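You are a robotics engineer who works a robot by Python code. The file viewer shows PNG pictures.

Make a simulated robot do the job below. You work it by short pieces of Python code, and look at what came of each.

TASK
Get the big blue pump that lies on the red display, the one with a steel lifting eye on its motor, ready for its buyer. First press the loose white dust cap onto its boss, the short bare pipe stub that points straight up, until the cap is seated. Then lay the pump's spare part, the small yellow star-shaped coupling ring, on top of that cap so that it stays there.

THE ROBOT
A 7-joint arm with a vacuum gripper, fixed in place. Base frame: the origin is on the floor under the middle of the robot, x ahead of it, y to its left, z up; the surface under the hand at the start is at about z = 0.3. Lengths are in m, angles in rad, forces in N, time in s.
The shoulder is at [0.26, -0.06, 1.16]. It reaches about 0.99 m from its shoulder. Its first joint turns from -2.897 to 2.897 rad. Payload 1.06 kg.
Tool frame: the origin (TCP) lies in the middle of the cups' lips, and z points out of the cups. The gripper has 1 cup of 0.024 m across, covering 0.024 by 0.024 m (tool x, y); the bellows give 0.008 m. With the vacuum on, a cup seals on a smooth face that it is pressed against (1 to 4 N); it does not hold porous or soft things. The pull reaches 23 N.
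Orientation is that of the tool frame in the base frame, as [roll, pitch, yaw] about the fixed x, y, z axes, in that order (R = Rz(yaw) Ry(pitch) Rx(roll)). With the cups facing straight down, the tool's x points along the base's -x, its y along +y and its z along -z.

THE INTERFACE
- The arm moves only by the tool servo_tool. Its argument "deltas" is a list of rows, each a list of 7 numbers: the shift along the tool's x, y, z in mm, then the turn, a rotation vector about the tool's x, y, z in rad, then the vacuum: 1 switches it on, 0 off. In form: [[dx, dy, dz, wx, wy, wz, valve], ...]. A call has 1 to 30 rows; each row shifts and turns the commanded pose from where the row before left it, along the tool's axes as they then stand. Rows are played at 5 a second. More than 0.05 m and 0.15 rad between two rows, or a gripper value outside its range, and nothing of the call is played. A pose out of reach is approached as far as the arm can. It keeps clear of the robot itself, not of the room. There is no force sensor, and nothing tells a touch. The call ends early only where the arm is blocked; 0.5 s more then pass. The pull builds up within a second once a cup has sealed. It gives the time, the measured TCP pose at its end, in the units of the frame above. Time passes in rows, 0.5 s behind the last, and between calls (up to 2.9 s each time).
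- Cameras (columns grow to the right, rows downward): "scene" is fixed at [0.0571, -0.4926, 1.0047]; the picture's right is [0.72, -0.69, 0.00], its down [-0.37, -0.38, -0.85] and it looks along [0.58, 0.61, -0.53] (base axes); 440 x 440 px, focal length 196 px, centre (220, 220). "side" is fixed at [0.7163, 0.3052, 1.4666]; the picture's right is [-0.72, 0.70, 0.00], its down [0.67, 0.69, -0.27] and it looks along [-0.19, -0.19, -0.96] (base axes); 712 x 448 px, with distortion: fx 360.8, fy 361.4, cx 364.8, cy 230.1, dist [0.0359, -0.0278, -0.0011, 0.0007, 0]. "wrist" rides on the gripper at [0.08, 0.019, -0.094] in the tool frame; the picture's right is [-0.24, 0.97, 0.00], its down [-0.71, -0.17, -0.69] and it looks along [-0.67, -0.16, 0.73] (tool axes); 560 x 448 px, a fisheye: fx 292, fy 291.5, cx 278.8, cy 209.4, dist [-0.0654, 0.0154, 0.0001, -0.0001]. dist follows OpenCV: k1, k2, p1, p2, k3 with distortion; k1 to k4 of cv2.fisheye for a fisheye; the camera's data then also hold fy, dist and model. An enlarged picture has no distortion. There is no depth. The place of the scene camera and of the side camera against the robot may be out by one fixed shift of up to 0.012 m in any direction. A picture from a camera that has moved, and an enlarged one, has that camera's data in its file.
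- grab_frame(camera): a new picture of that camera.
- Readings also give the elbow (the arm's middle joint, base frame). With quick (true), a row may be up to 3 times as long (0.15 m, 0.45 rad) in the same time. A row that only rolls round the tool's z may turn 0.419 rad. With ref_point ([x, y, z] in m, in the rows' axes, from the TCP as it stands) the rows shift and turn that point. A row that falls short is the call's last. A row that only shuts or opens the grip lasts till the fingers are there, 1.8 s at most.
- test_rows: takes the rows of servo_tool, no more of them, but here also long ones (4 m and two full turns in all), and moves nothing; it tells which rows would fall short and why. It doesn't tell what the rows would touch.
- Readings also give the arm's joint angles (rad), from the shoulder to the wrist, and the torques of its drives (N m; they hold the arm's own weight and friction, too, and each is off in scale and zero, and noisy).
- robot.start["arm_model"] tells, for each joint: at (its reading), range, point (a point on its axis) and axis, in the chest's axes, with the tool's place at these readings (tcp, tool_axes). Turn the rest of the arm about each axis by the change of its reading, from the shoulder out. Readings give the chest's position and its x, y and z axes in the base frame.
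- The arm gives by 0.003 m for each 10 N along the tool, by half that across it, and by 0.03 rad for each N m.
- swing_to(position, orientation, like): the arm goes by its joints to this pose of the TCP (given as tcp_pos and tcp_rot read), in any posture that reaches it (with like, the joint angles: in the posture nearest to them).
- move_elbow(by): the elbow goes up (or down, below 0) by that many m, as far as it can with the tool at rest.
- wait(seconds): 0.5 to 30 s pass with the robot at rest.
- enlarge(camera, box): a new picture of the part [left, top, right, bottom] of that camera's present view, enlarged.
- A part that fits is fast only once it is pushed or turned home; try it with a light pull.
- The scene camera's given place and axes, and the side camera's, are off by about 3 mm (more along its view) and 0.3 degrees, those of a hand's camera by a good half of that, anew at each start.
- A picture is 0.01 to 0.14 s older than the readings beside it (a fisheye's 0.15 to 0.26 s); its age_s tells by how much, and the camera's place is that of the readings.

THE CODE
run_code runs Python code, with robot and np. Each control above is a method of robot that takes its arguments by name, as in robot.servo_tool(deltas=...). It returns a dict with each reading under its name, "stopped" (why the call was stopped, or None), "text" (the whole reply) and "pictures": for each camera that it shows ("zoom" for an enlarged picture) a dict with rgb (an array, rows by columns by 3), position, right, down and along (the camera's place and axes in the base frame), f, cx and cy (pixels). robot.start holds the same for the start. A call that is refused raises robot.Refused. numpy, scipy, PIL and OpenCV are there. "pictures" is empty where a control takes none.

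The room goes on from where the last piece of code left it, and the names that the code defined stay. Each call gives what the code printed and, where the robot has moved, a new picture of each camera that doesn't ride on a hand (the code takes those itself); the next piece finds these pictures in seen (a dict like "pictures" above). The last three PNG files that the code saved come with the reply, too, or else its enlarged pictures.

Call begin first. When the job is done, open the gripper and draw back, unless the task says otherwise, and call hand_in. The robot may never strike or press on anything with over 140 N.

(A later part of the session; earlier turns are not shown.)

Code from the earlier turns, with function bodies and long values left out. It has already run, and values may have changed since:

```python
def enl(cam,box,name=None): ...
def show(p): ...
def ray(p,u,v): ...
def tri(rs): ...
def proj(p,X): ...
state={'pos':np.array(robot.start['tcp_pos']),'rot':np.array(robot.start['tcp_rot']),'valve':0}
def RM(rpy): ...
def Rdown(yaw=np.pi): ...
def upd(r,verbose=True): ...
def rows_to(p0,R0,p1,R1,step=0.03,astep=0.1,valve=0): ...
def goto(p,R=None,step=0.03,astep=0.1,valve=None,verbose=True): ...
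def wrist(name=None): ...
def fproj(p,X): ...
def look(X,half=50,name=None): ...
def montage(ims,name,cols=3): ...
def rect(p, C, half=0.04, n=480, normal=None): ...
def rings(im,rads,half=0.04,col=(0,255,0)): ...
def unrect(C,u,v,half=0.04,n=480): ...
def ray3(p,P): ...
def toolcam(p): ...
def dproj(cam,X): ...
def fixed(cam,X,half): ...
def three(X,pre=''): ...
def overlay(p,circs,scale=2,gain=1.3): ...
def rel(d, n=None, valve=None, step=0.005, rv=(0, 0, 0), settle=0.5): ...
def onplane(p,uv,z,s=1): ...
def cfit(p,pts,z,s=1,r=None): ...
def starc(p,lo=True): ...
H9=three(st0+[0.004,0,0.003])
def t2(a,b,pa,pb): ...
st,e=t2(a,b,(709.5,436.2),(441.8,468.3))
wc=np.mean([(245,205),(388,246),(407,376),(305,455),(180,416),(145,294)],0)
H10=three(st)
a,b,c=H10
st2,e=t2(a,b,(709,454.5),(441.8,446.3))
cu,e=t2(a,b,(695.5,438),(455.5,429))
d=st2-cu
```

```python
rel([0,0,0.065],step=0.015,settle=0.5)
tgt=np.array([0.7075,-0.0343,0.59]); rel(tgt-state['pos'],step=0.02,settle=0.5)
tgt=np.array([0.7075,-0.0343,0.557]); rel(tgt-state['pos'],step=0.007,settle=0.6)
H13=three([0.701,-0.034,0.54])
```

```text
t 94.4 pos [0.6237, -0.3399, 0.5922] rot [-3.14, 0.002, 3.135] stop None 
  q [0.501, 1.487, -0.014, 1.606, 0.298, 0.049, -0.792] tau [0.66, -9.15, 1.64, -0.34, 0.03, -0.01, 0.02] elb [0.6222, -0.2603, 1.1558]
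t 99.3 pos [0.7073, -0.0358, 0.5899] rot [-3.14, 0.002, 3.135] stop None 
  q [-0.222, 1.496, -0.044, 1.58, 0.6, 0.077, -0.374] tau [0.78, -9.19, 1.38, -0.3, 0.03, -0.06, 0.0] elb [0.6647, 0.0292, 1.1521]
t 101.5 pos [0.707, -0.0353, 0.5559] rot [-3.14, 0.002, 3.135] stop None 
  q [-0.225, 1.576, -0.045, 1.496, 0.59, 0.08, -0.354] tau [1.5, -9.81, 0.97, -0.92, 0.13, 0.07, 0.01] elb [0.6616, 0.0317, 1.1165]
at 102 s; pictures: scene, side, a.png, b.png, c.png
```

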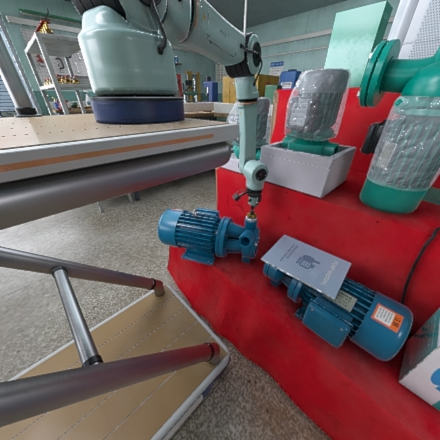

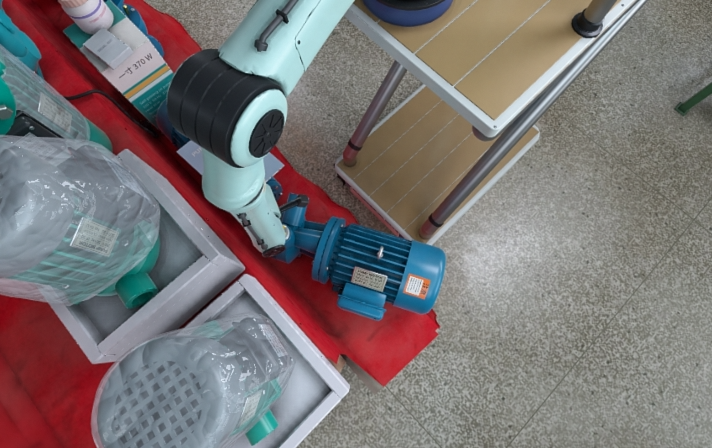

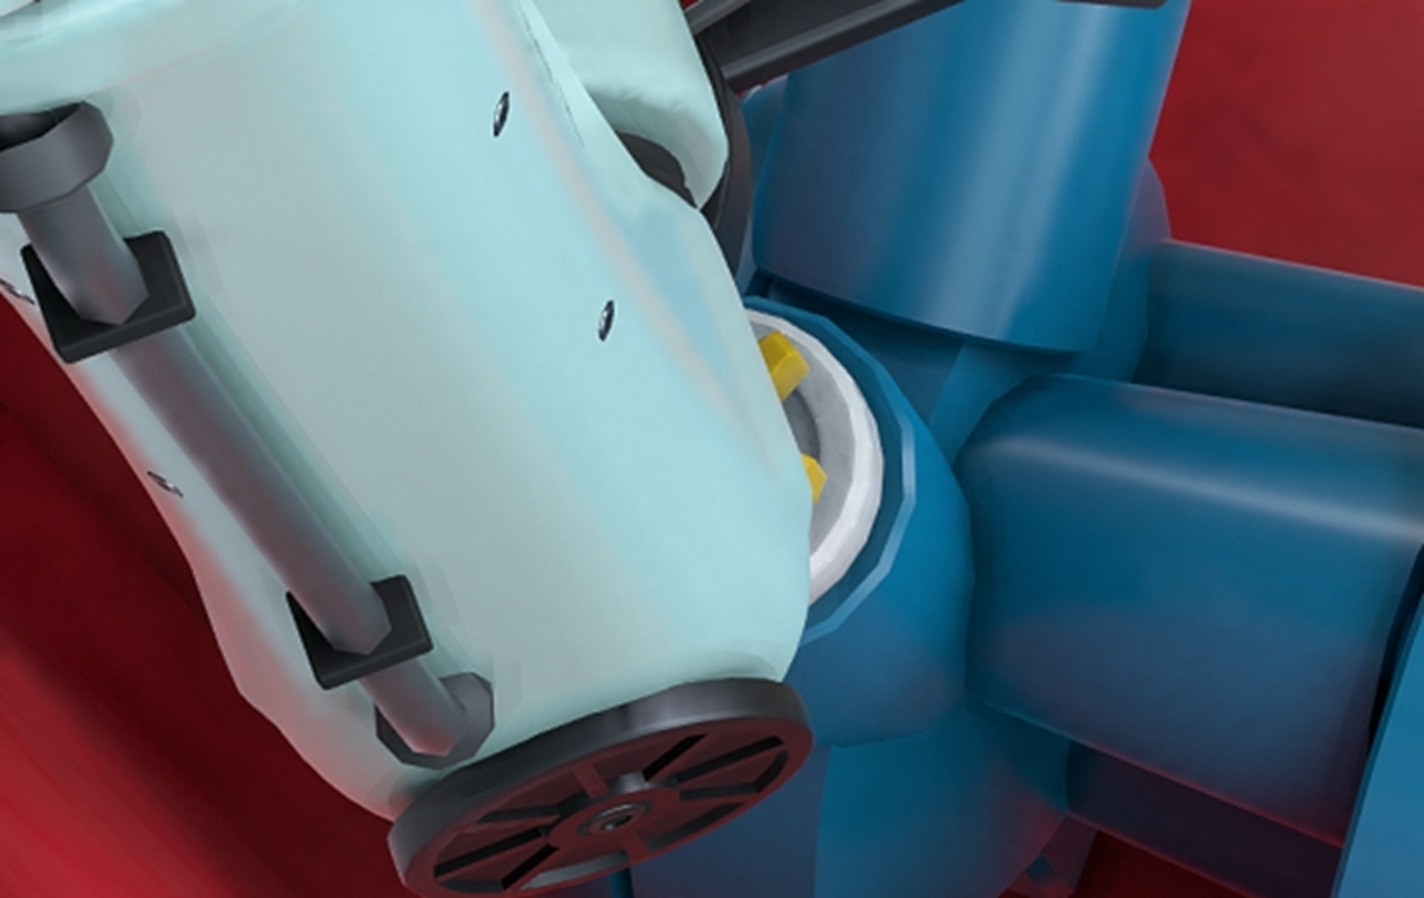

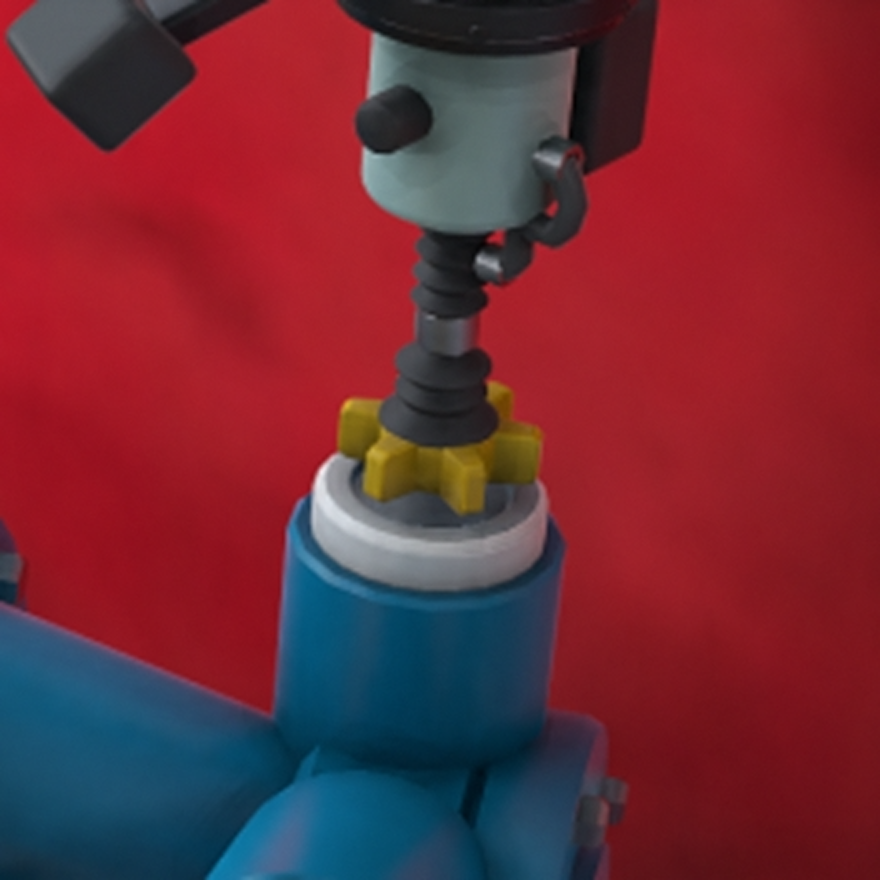

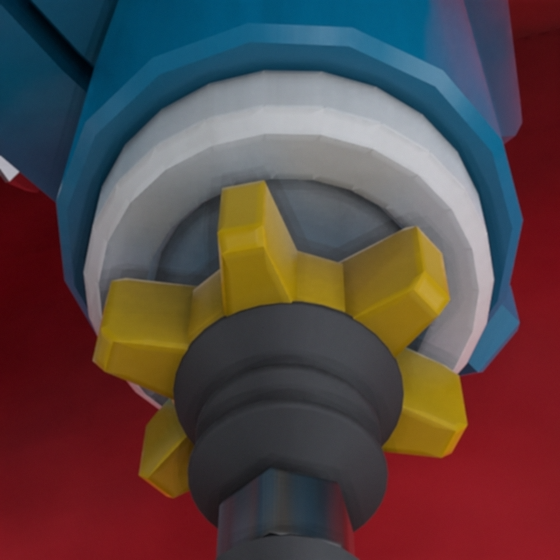

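```python
rel([-0.0007,0.0011,-0.002],n=2,settle=0.5)
ims=[];ws=[]
def snap():
    ims.append(fixed('scene',[0.701,-0.034,0.54],14)['rgb']); ws.append(look([0.703,-0.034,0.538],70)['rgb'])
snap()
for i in range(2):
    rel([0,0,-0.002],n=2,settle=0.6); snap()
montage(ims+ws,'a.png')
```

```text
t 102.7 pos [0.7047, -0.0334, 0.5547] rot [-3.14, 0.002, 3.135] stop None 
  q [-0.227, 1.58, -0.044, 1.494, 0.59, 0.077, -0.354] tau [1.19, -9.04, 1.18, -0.9, 0.04, 0.08, -0.01] elb [0.6626, 0.0317, 1.1172]
t 104.2 pos [0.7057, -0.0344, 0.5524] rot [-3.14, 0.002, 3.135] stop None 
  q [-0.227, 1.587, -0.045, 1.487, 0.59, 0.079, -0.353] tau [1.09, -8.8, 1.38, -0.51, 0.06, -0.07, 0.04] elb [0.6609, 0.0318, 1.1153]
t 105.3 pos [0.7056, -0.034, 0.552] rot [-3.14, 0.0, 3.135] stop None 
  q [-0.229, 1.588, -0.045, 1.485, 0.588, 0.08, -0.351] tau [2.51, -7.11, 1.74, -0.44, 0.02, -0.06, -0.06] elb [0.661, 0.0311, 1.1131]
at 105 s; pictures: scene, side, a.png
```

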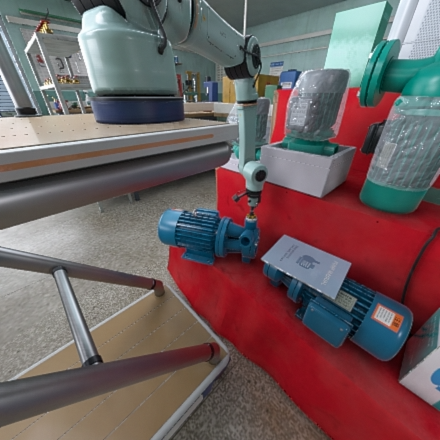

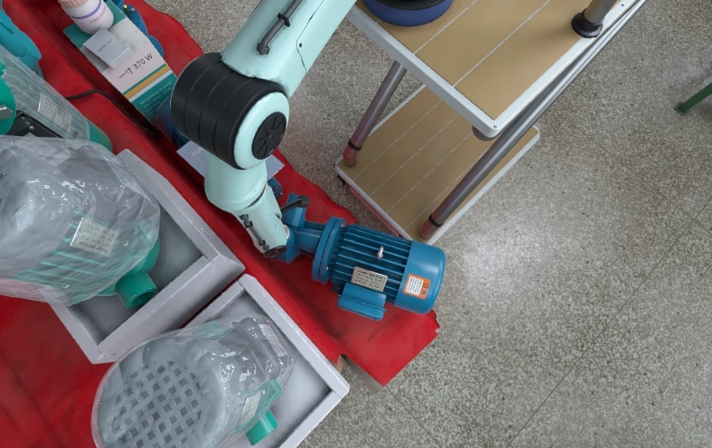

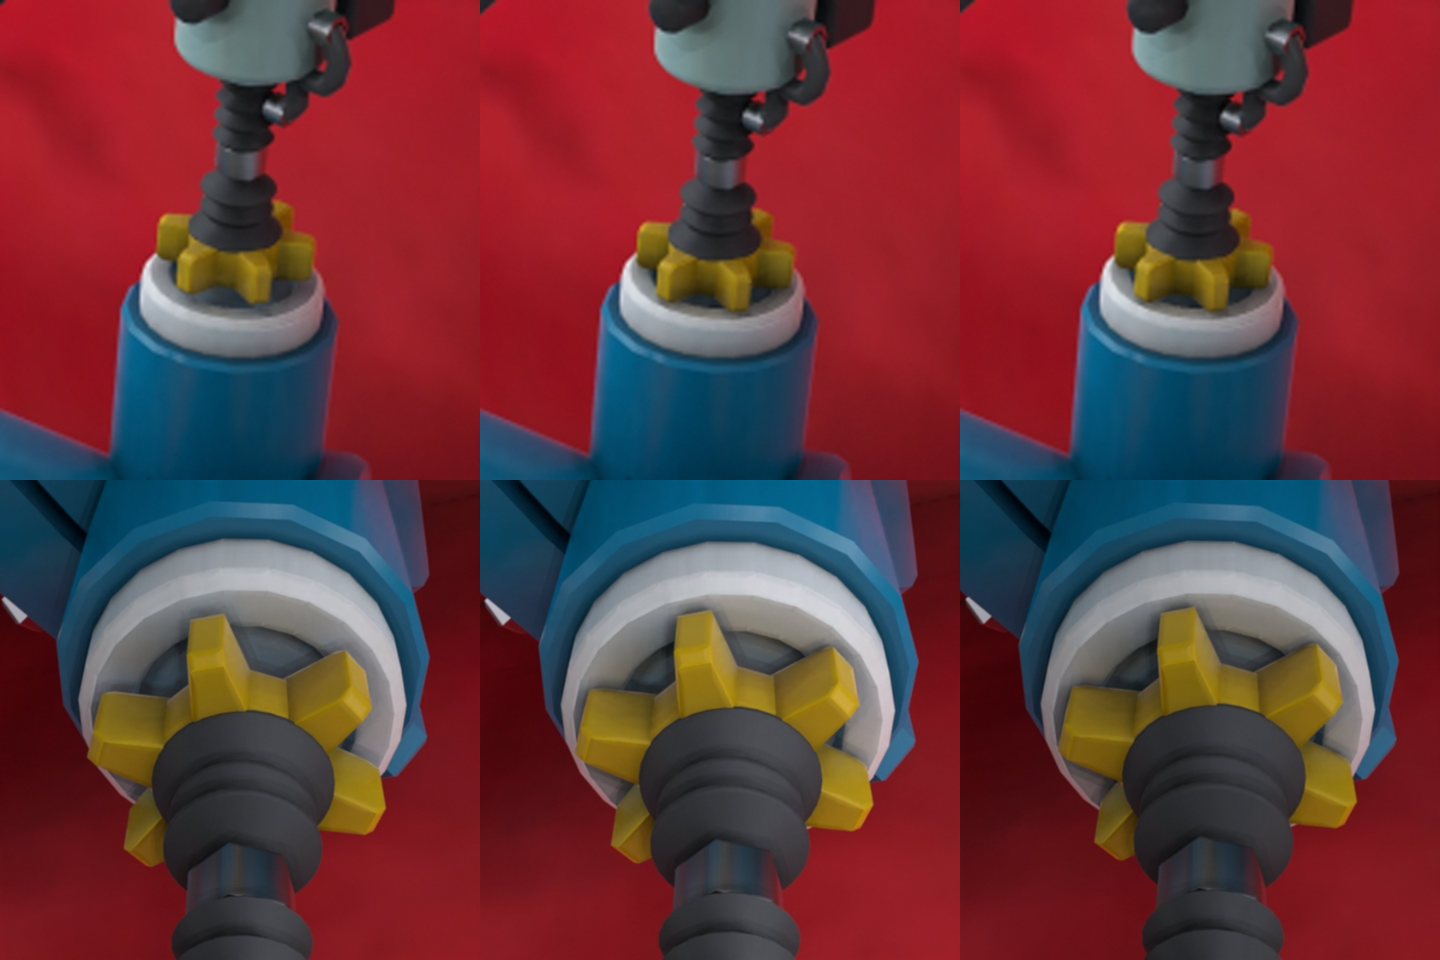

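```python
rel([0,0,-0.0005],n=1,settle=0)
rel([0,0,0],n=4,valve=0,settle=1.5)
rel([0,0,0.012],n=8,settle=0)
rel([0,0,0.045],n=6,settle=0.8)
H14=three([0.701,-0.034,0.54])
```

```text
t 105.6 pos [0.7055, -0.0342, 0.5519] rot [-3.14, 0.0, 3.133] stop None 
  q [-0.227, 1.588, -0.045, 1.485, 0.588, 0.08, -0.351] tau [1.43, -7.98, 0.69, 0.07, 0.1, -0.08, 0.02] elb [0.6632, 0.029, 1.1137]
t 108.6 pos [0.7068, -0.0334, 0.5497] rot [3.141, -0.002, 3.139] stop None 
  q [-0.229, 1.59, -0.047, 1.482, 0.586, 0.086, -0.351] tau [0.85, -15.76, -0.81, -0.37, -0.02, 0.07, -0.06] elb [0.6622, 0.0316, 1.1118]
t 110.6 pos [0.7058, -0.0338, 0.5616] rot [3.141, -0.002, 3.139] stop None 
  q [-0.227, 1.562, -0.045, 1.511, 0.586, 0.082, -0.356] tau [0.6, -15.5, -0.54, -0.81, 0.08, 0.08, 0.02] elb [0.6675, 0.0344, 1.1229]
t 113.0 pos [0.7067, -0.0343, 0.607] rot [3.141, -0.002, 3.139] stop None 
  q [-0.225, 1.456, -0.044, 1.621, 0.59, 0.079, -0.365] tau [1.03, -16.09, -0.63, -0.2, -0.03, 0.16, -0.06] elb [0.6661, 0.0297, 1.1722]
at 113 s; pictures: scene, side, a.png, b.png, c.png
```

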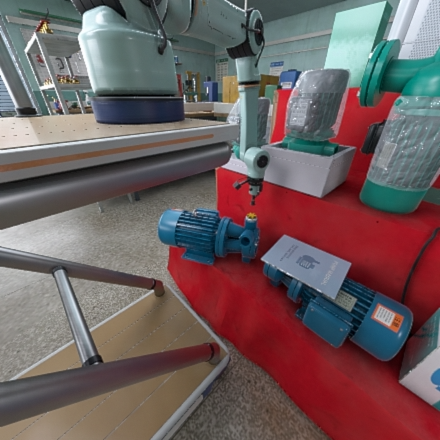

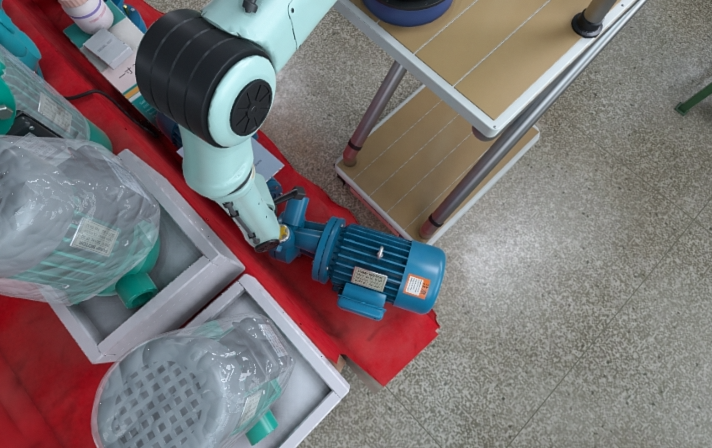

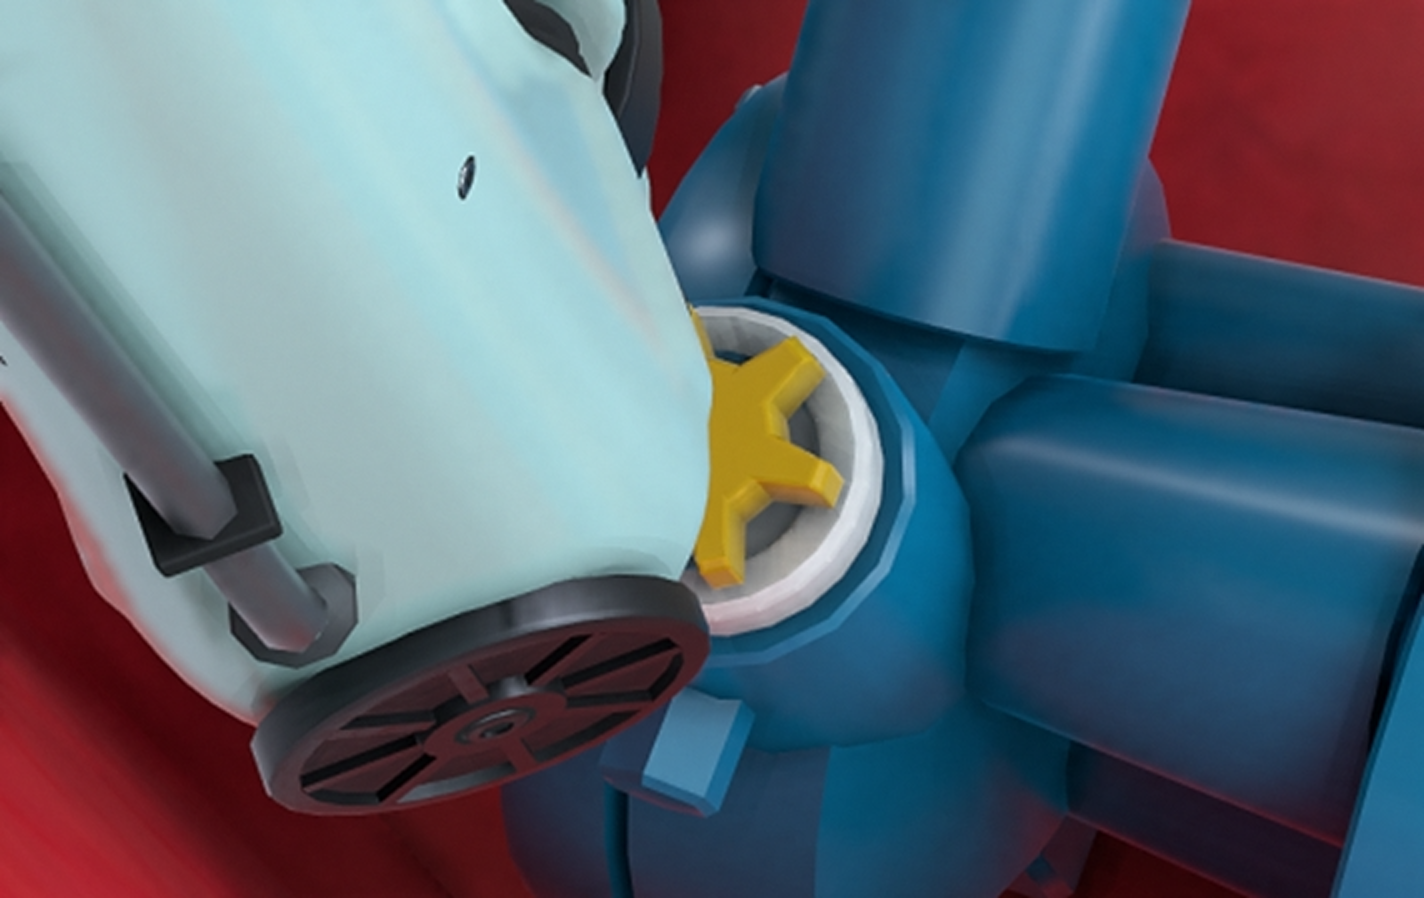

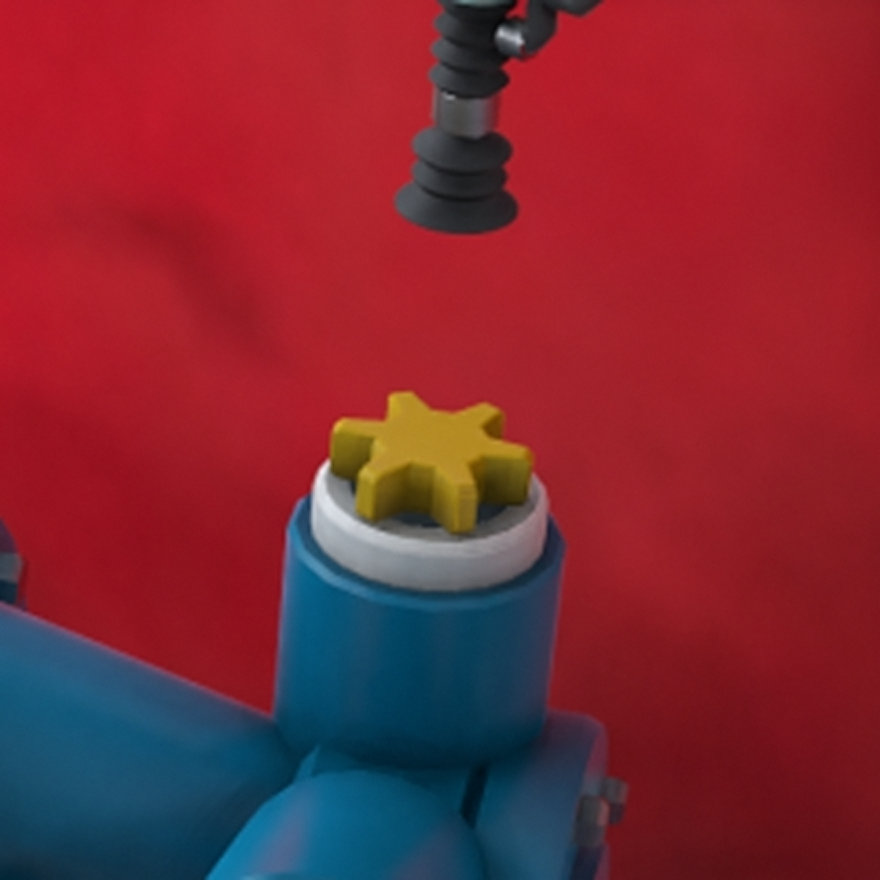

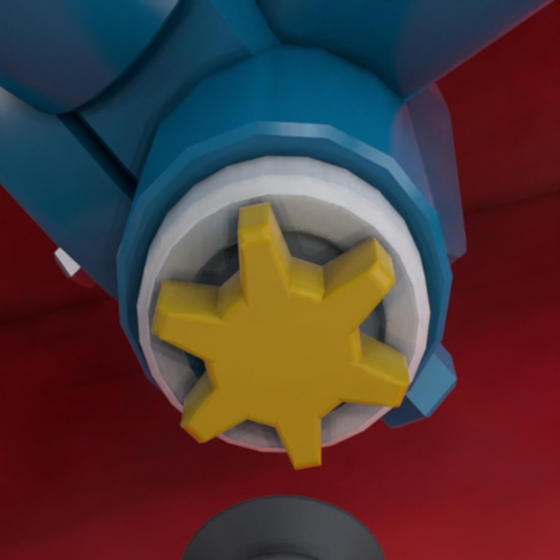

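```python
rel([-0.03,-0.01,0.05],step=0.02,settle=0)
rel(np.array([0.5377,-0.1062,0.7548])-state['pos'],step=0.03,settle=0.5)
upd(robot.wait(seconds=10))
enl('side',[255,195,335,275],'a.png'); enl('scene',[225,200,275,260],'b.png'); enl('side',[170,100,320,250],'c.png')
```

```text
t 114.0 pos [0.6772, -0.0437, 0.6569] rot [3.141, -0.002, 3.139] stop None 
  q [-0.176, 1.325, 0.0, 1.817, 0.592, 0.002, -0.414] tau [0.44, -15.33, 0.11, -0.91, 0.03, 0.15, 0.02] elb [0.6642, 0.0106, 1.2253]
t 116.3 pos [0.5369, -0.1046, 0.7547] rot [3.141, -0.002, 3.139] stop None 
  q [0.175, 1.11, 0.202, 2.351, 0.541, -0.358, -0.593] tau [0.98, -12.23, 1.87, 2.0, 0.29, 0.19, 0.03] elb [0.6425, -0.1213, 1.3088]
t 126.3 pos [0.5369, -0.1046, 0.7547] rot [3.141, -0.002, 3.139] stop None 
  q [0.175, 1.11, 0.202, 2.351, 0.541, -0.358, -0.593] tau [0.87, -12.45, 2.22, 2.55, 0.27, 0.07, -0.02] elb [0.6436, -0.1159, 1.3083]
at 126 s; pictures: scene, side, a.png, b.png, c.png
```

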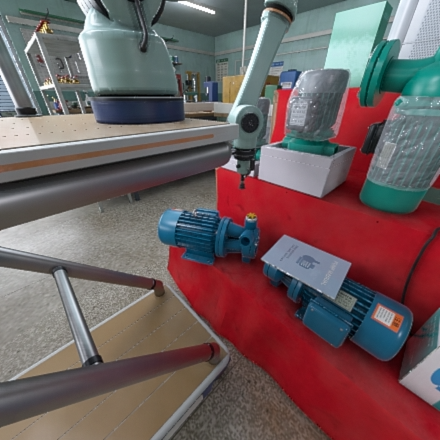

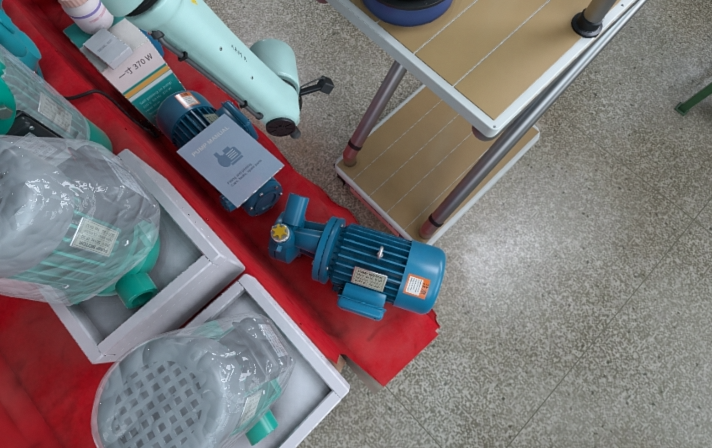

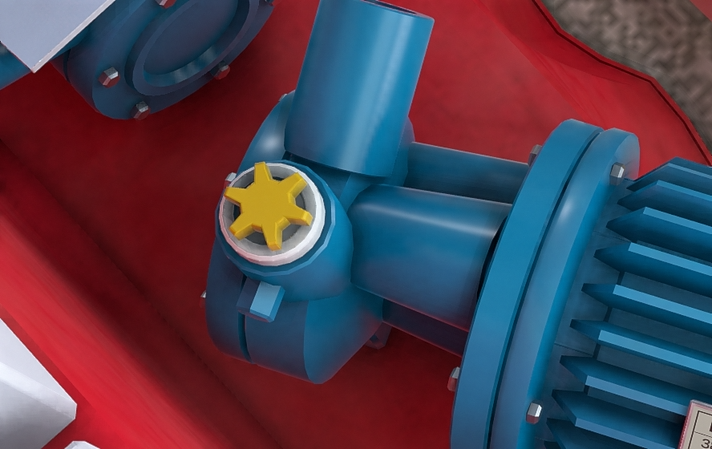

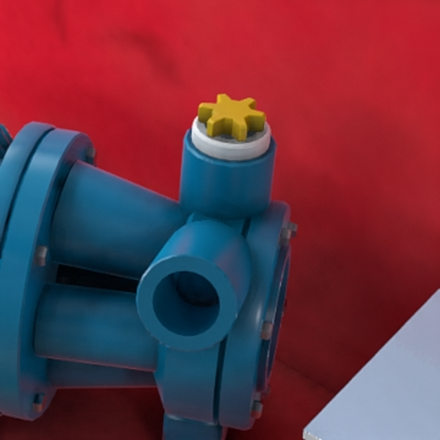

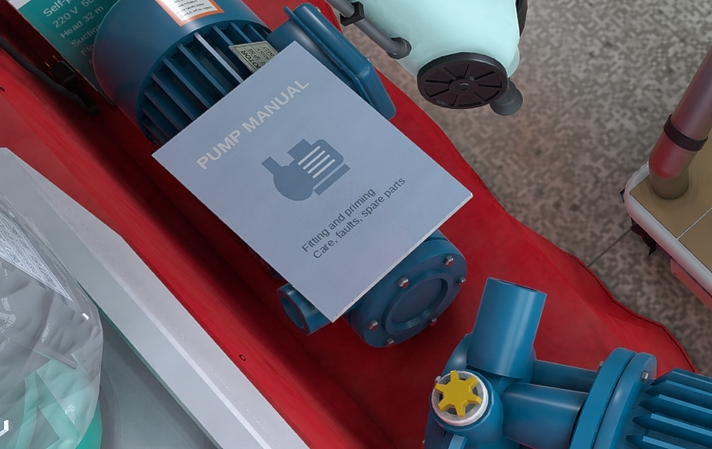

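Request:
hand_in()

```text
Handed in.
```

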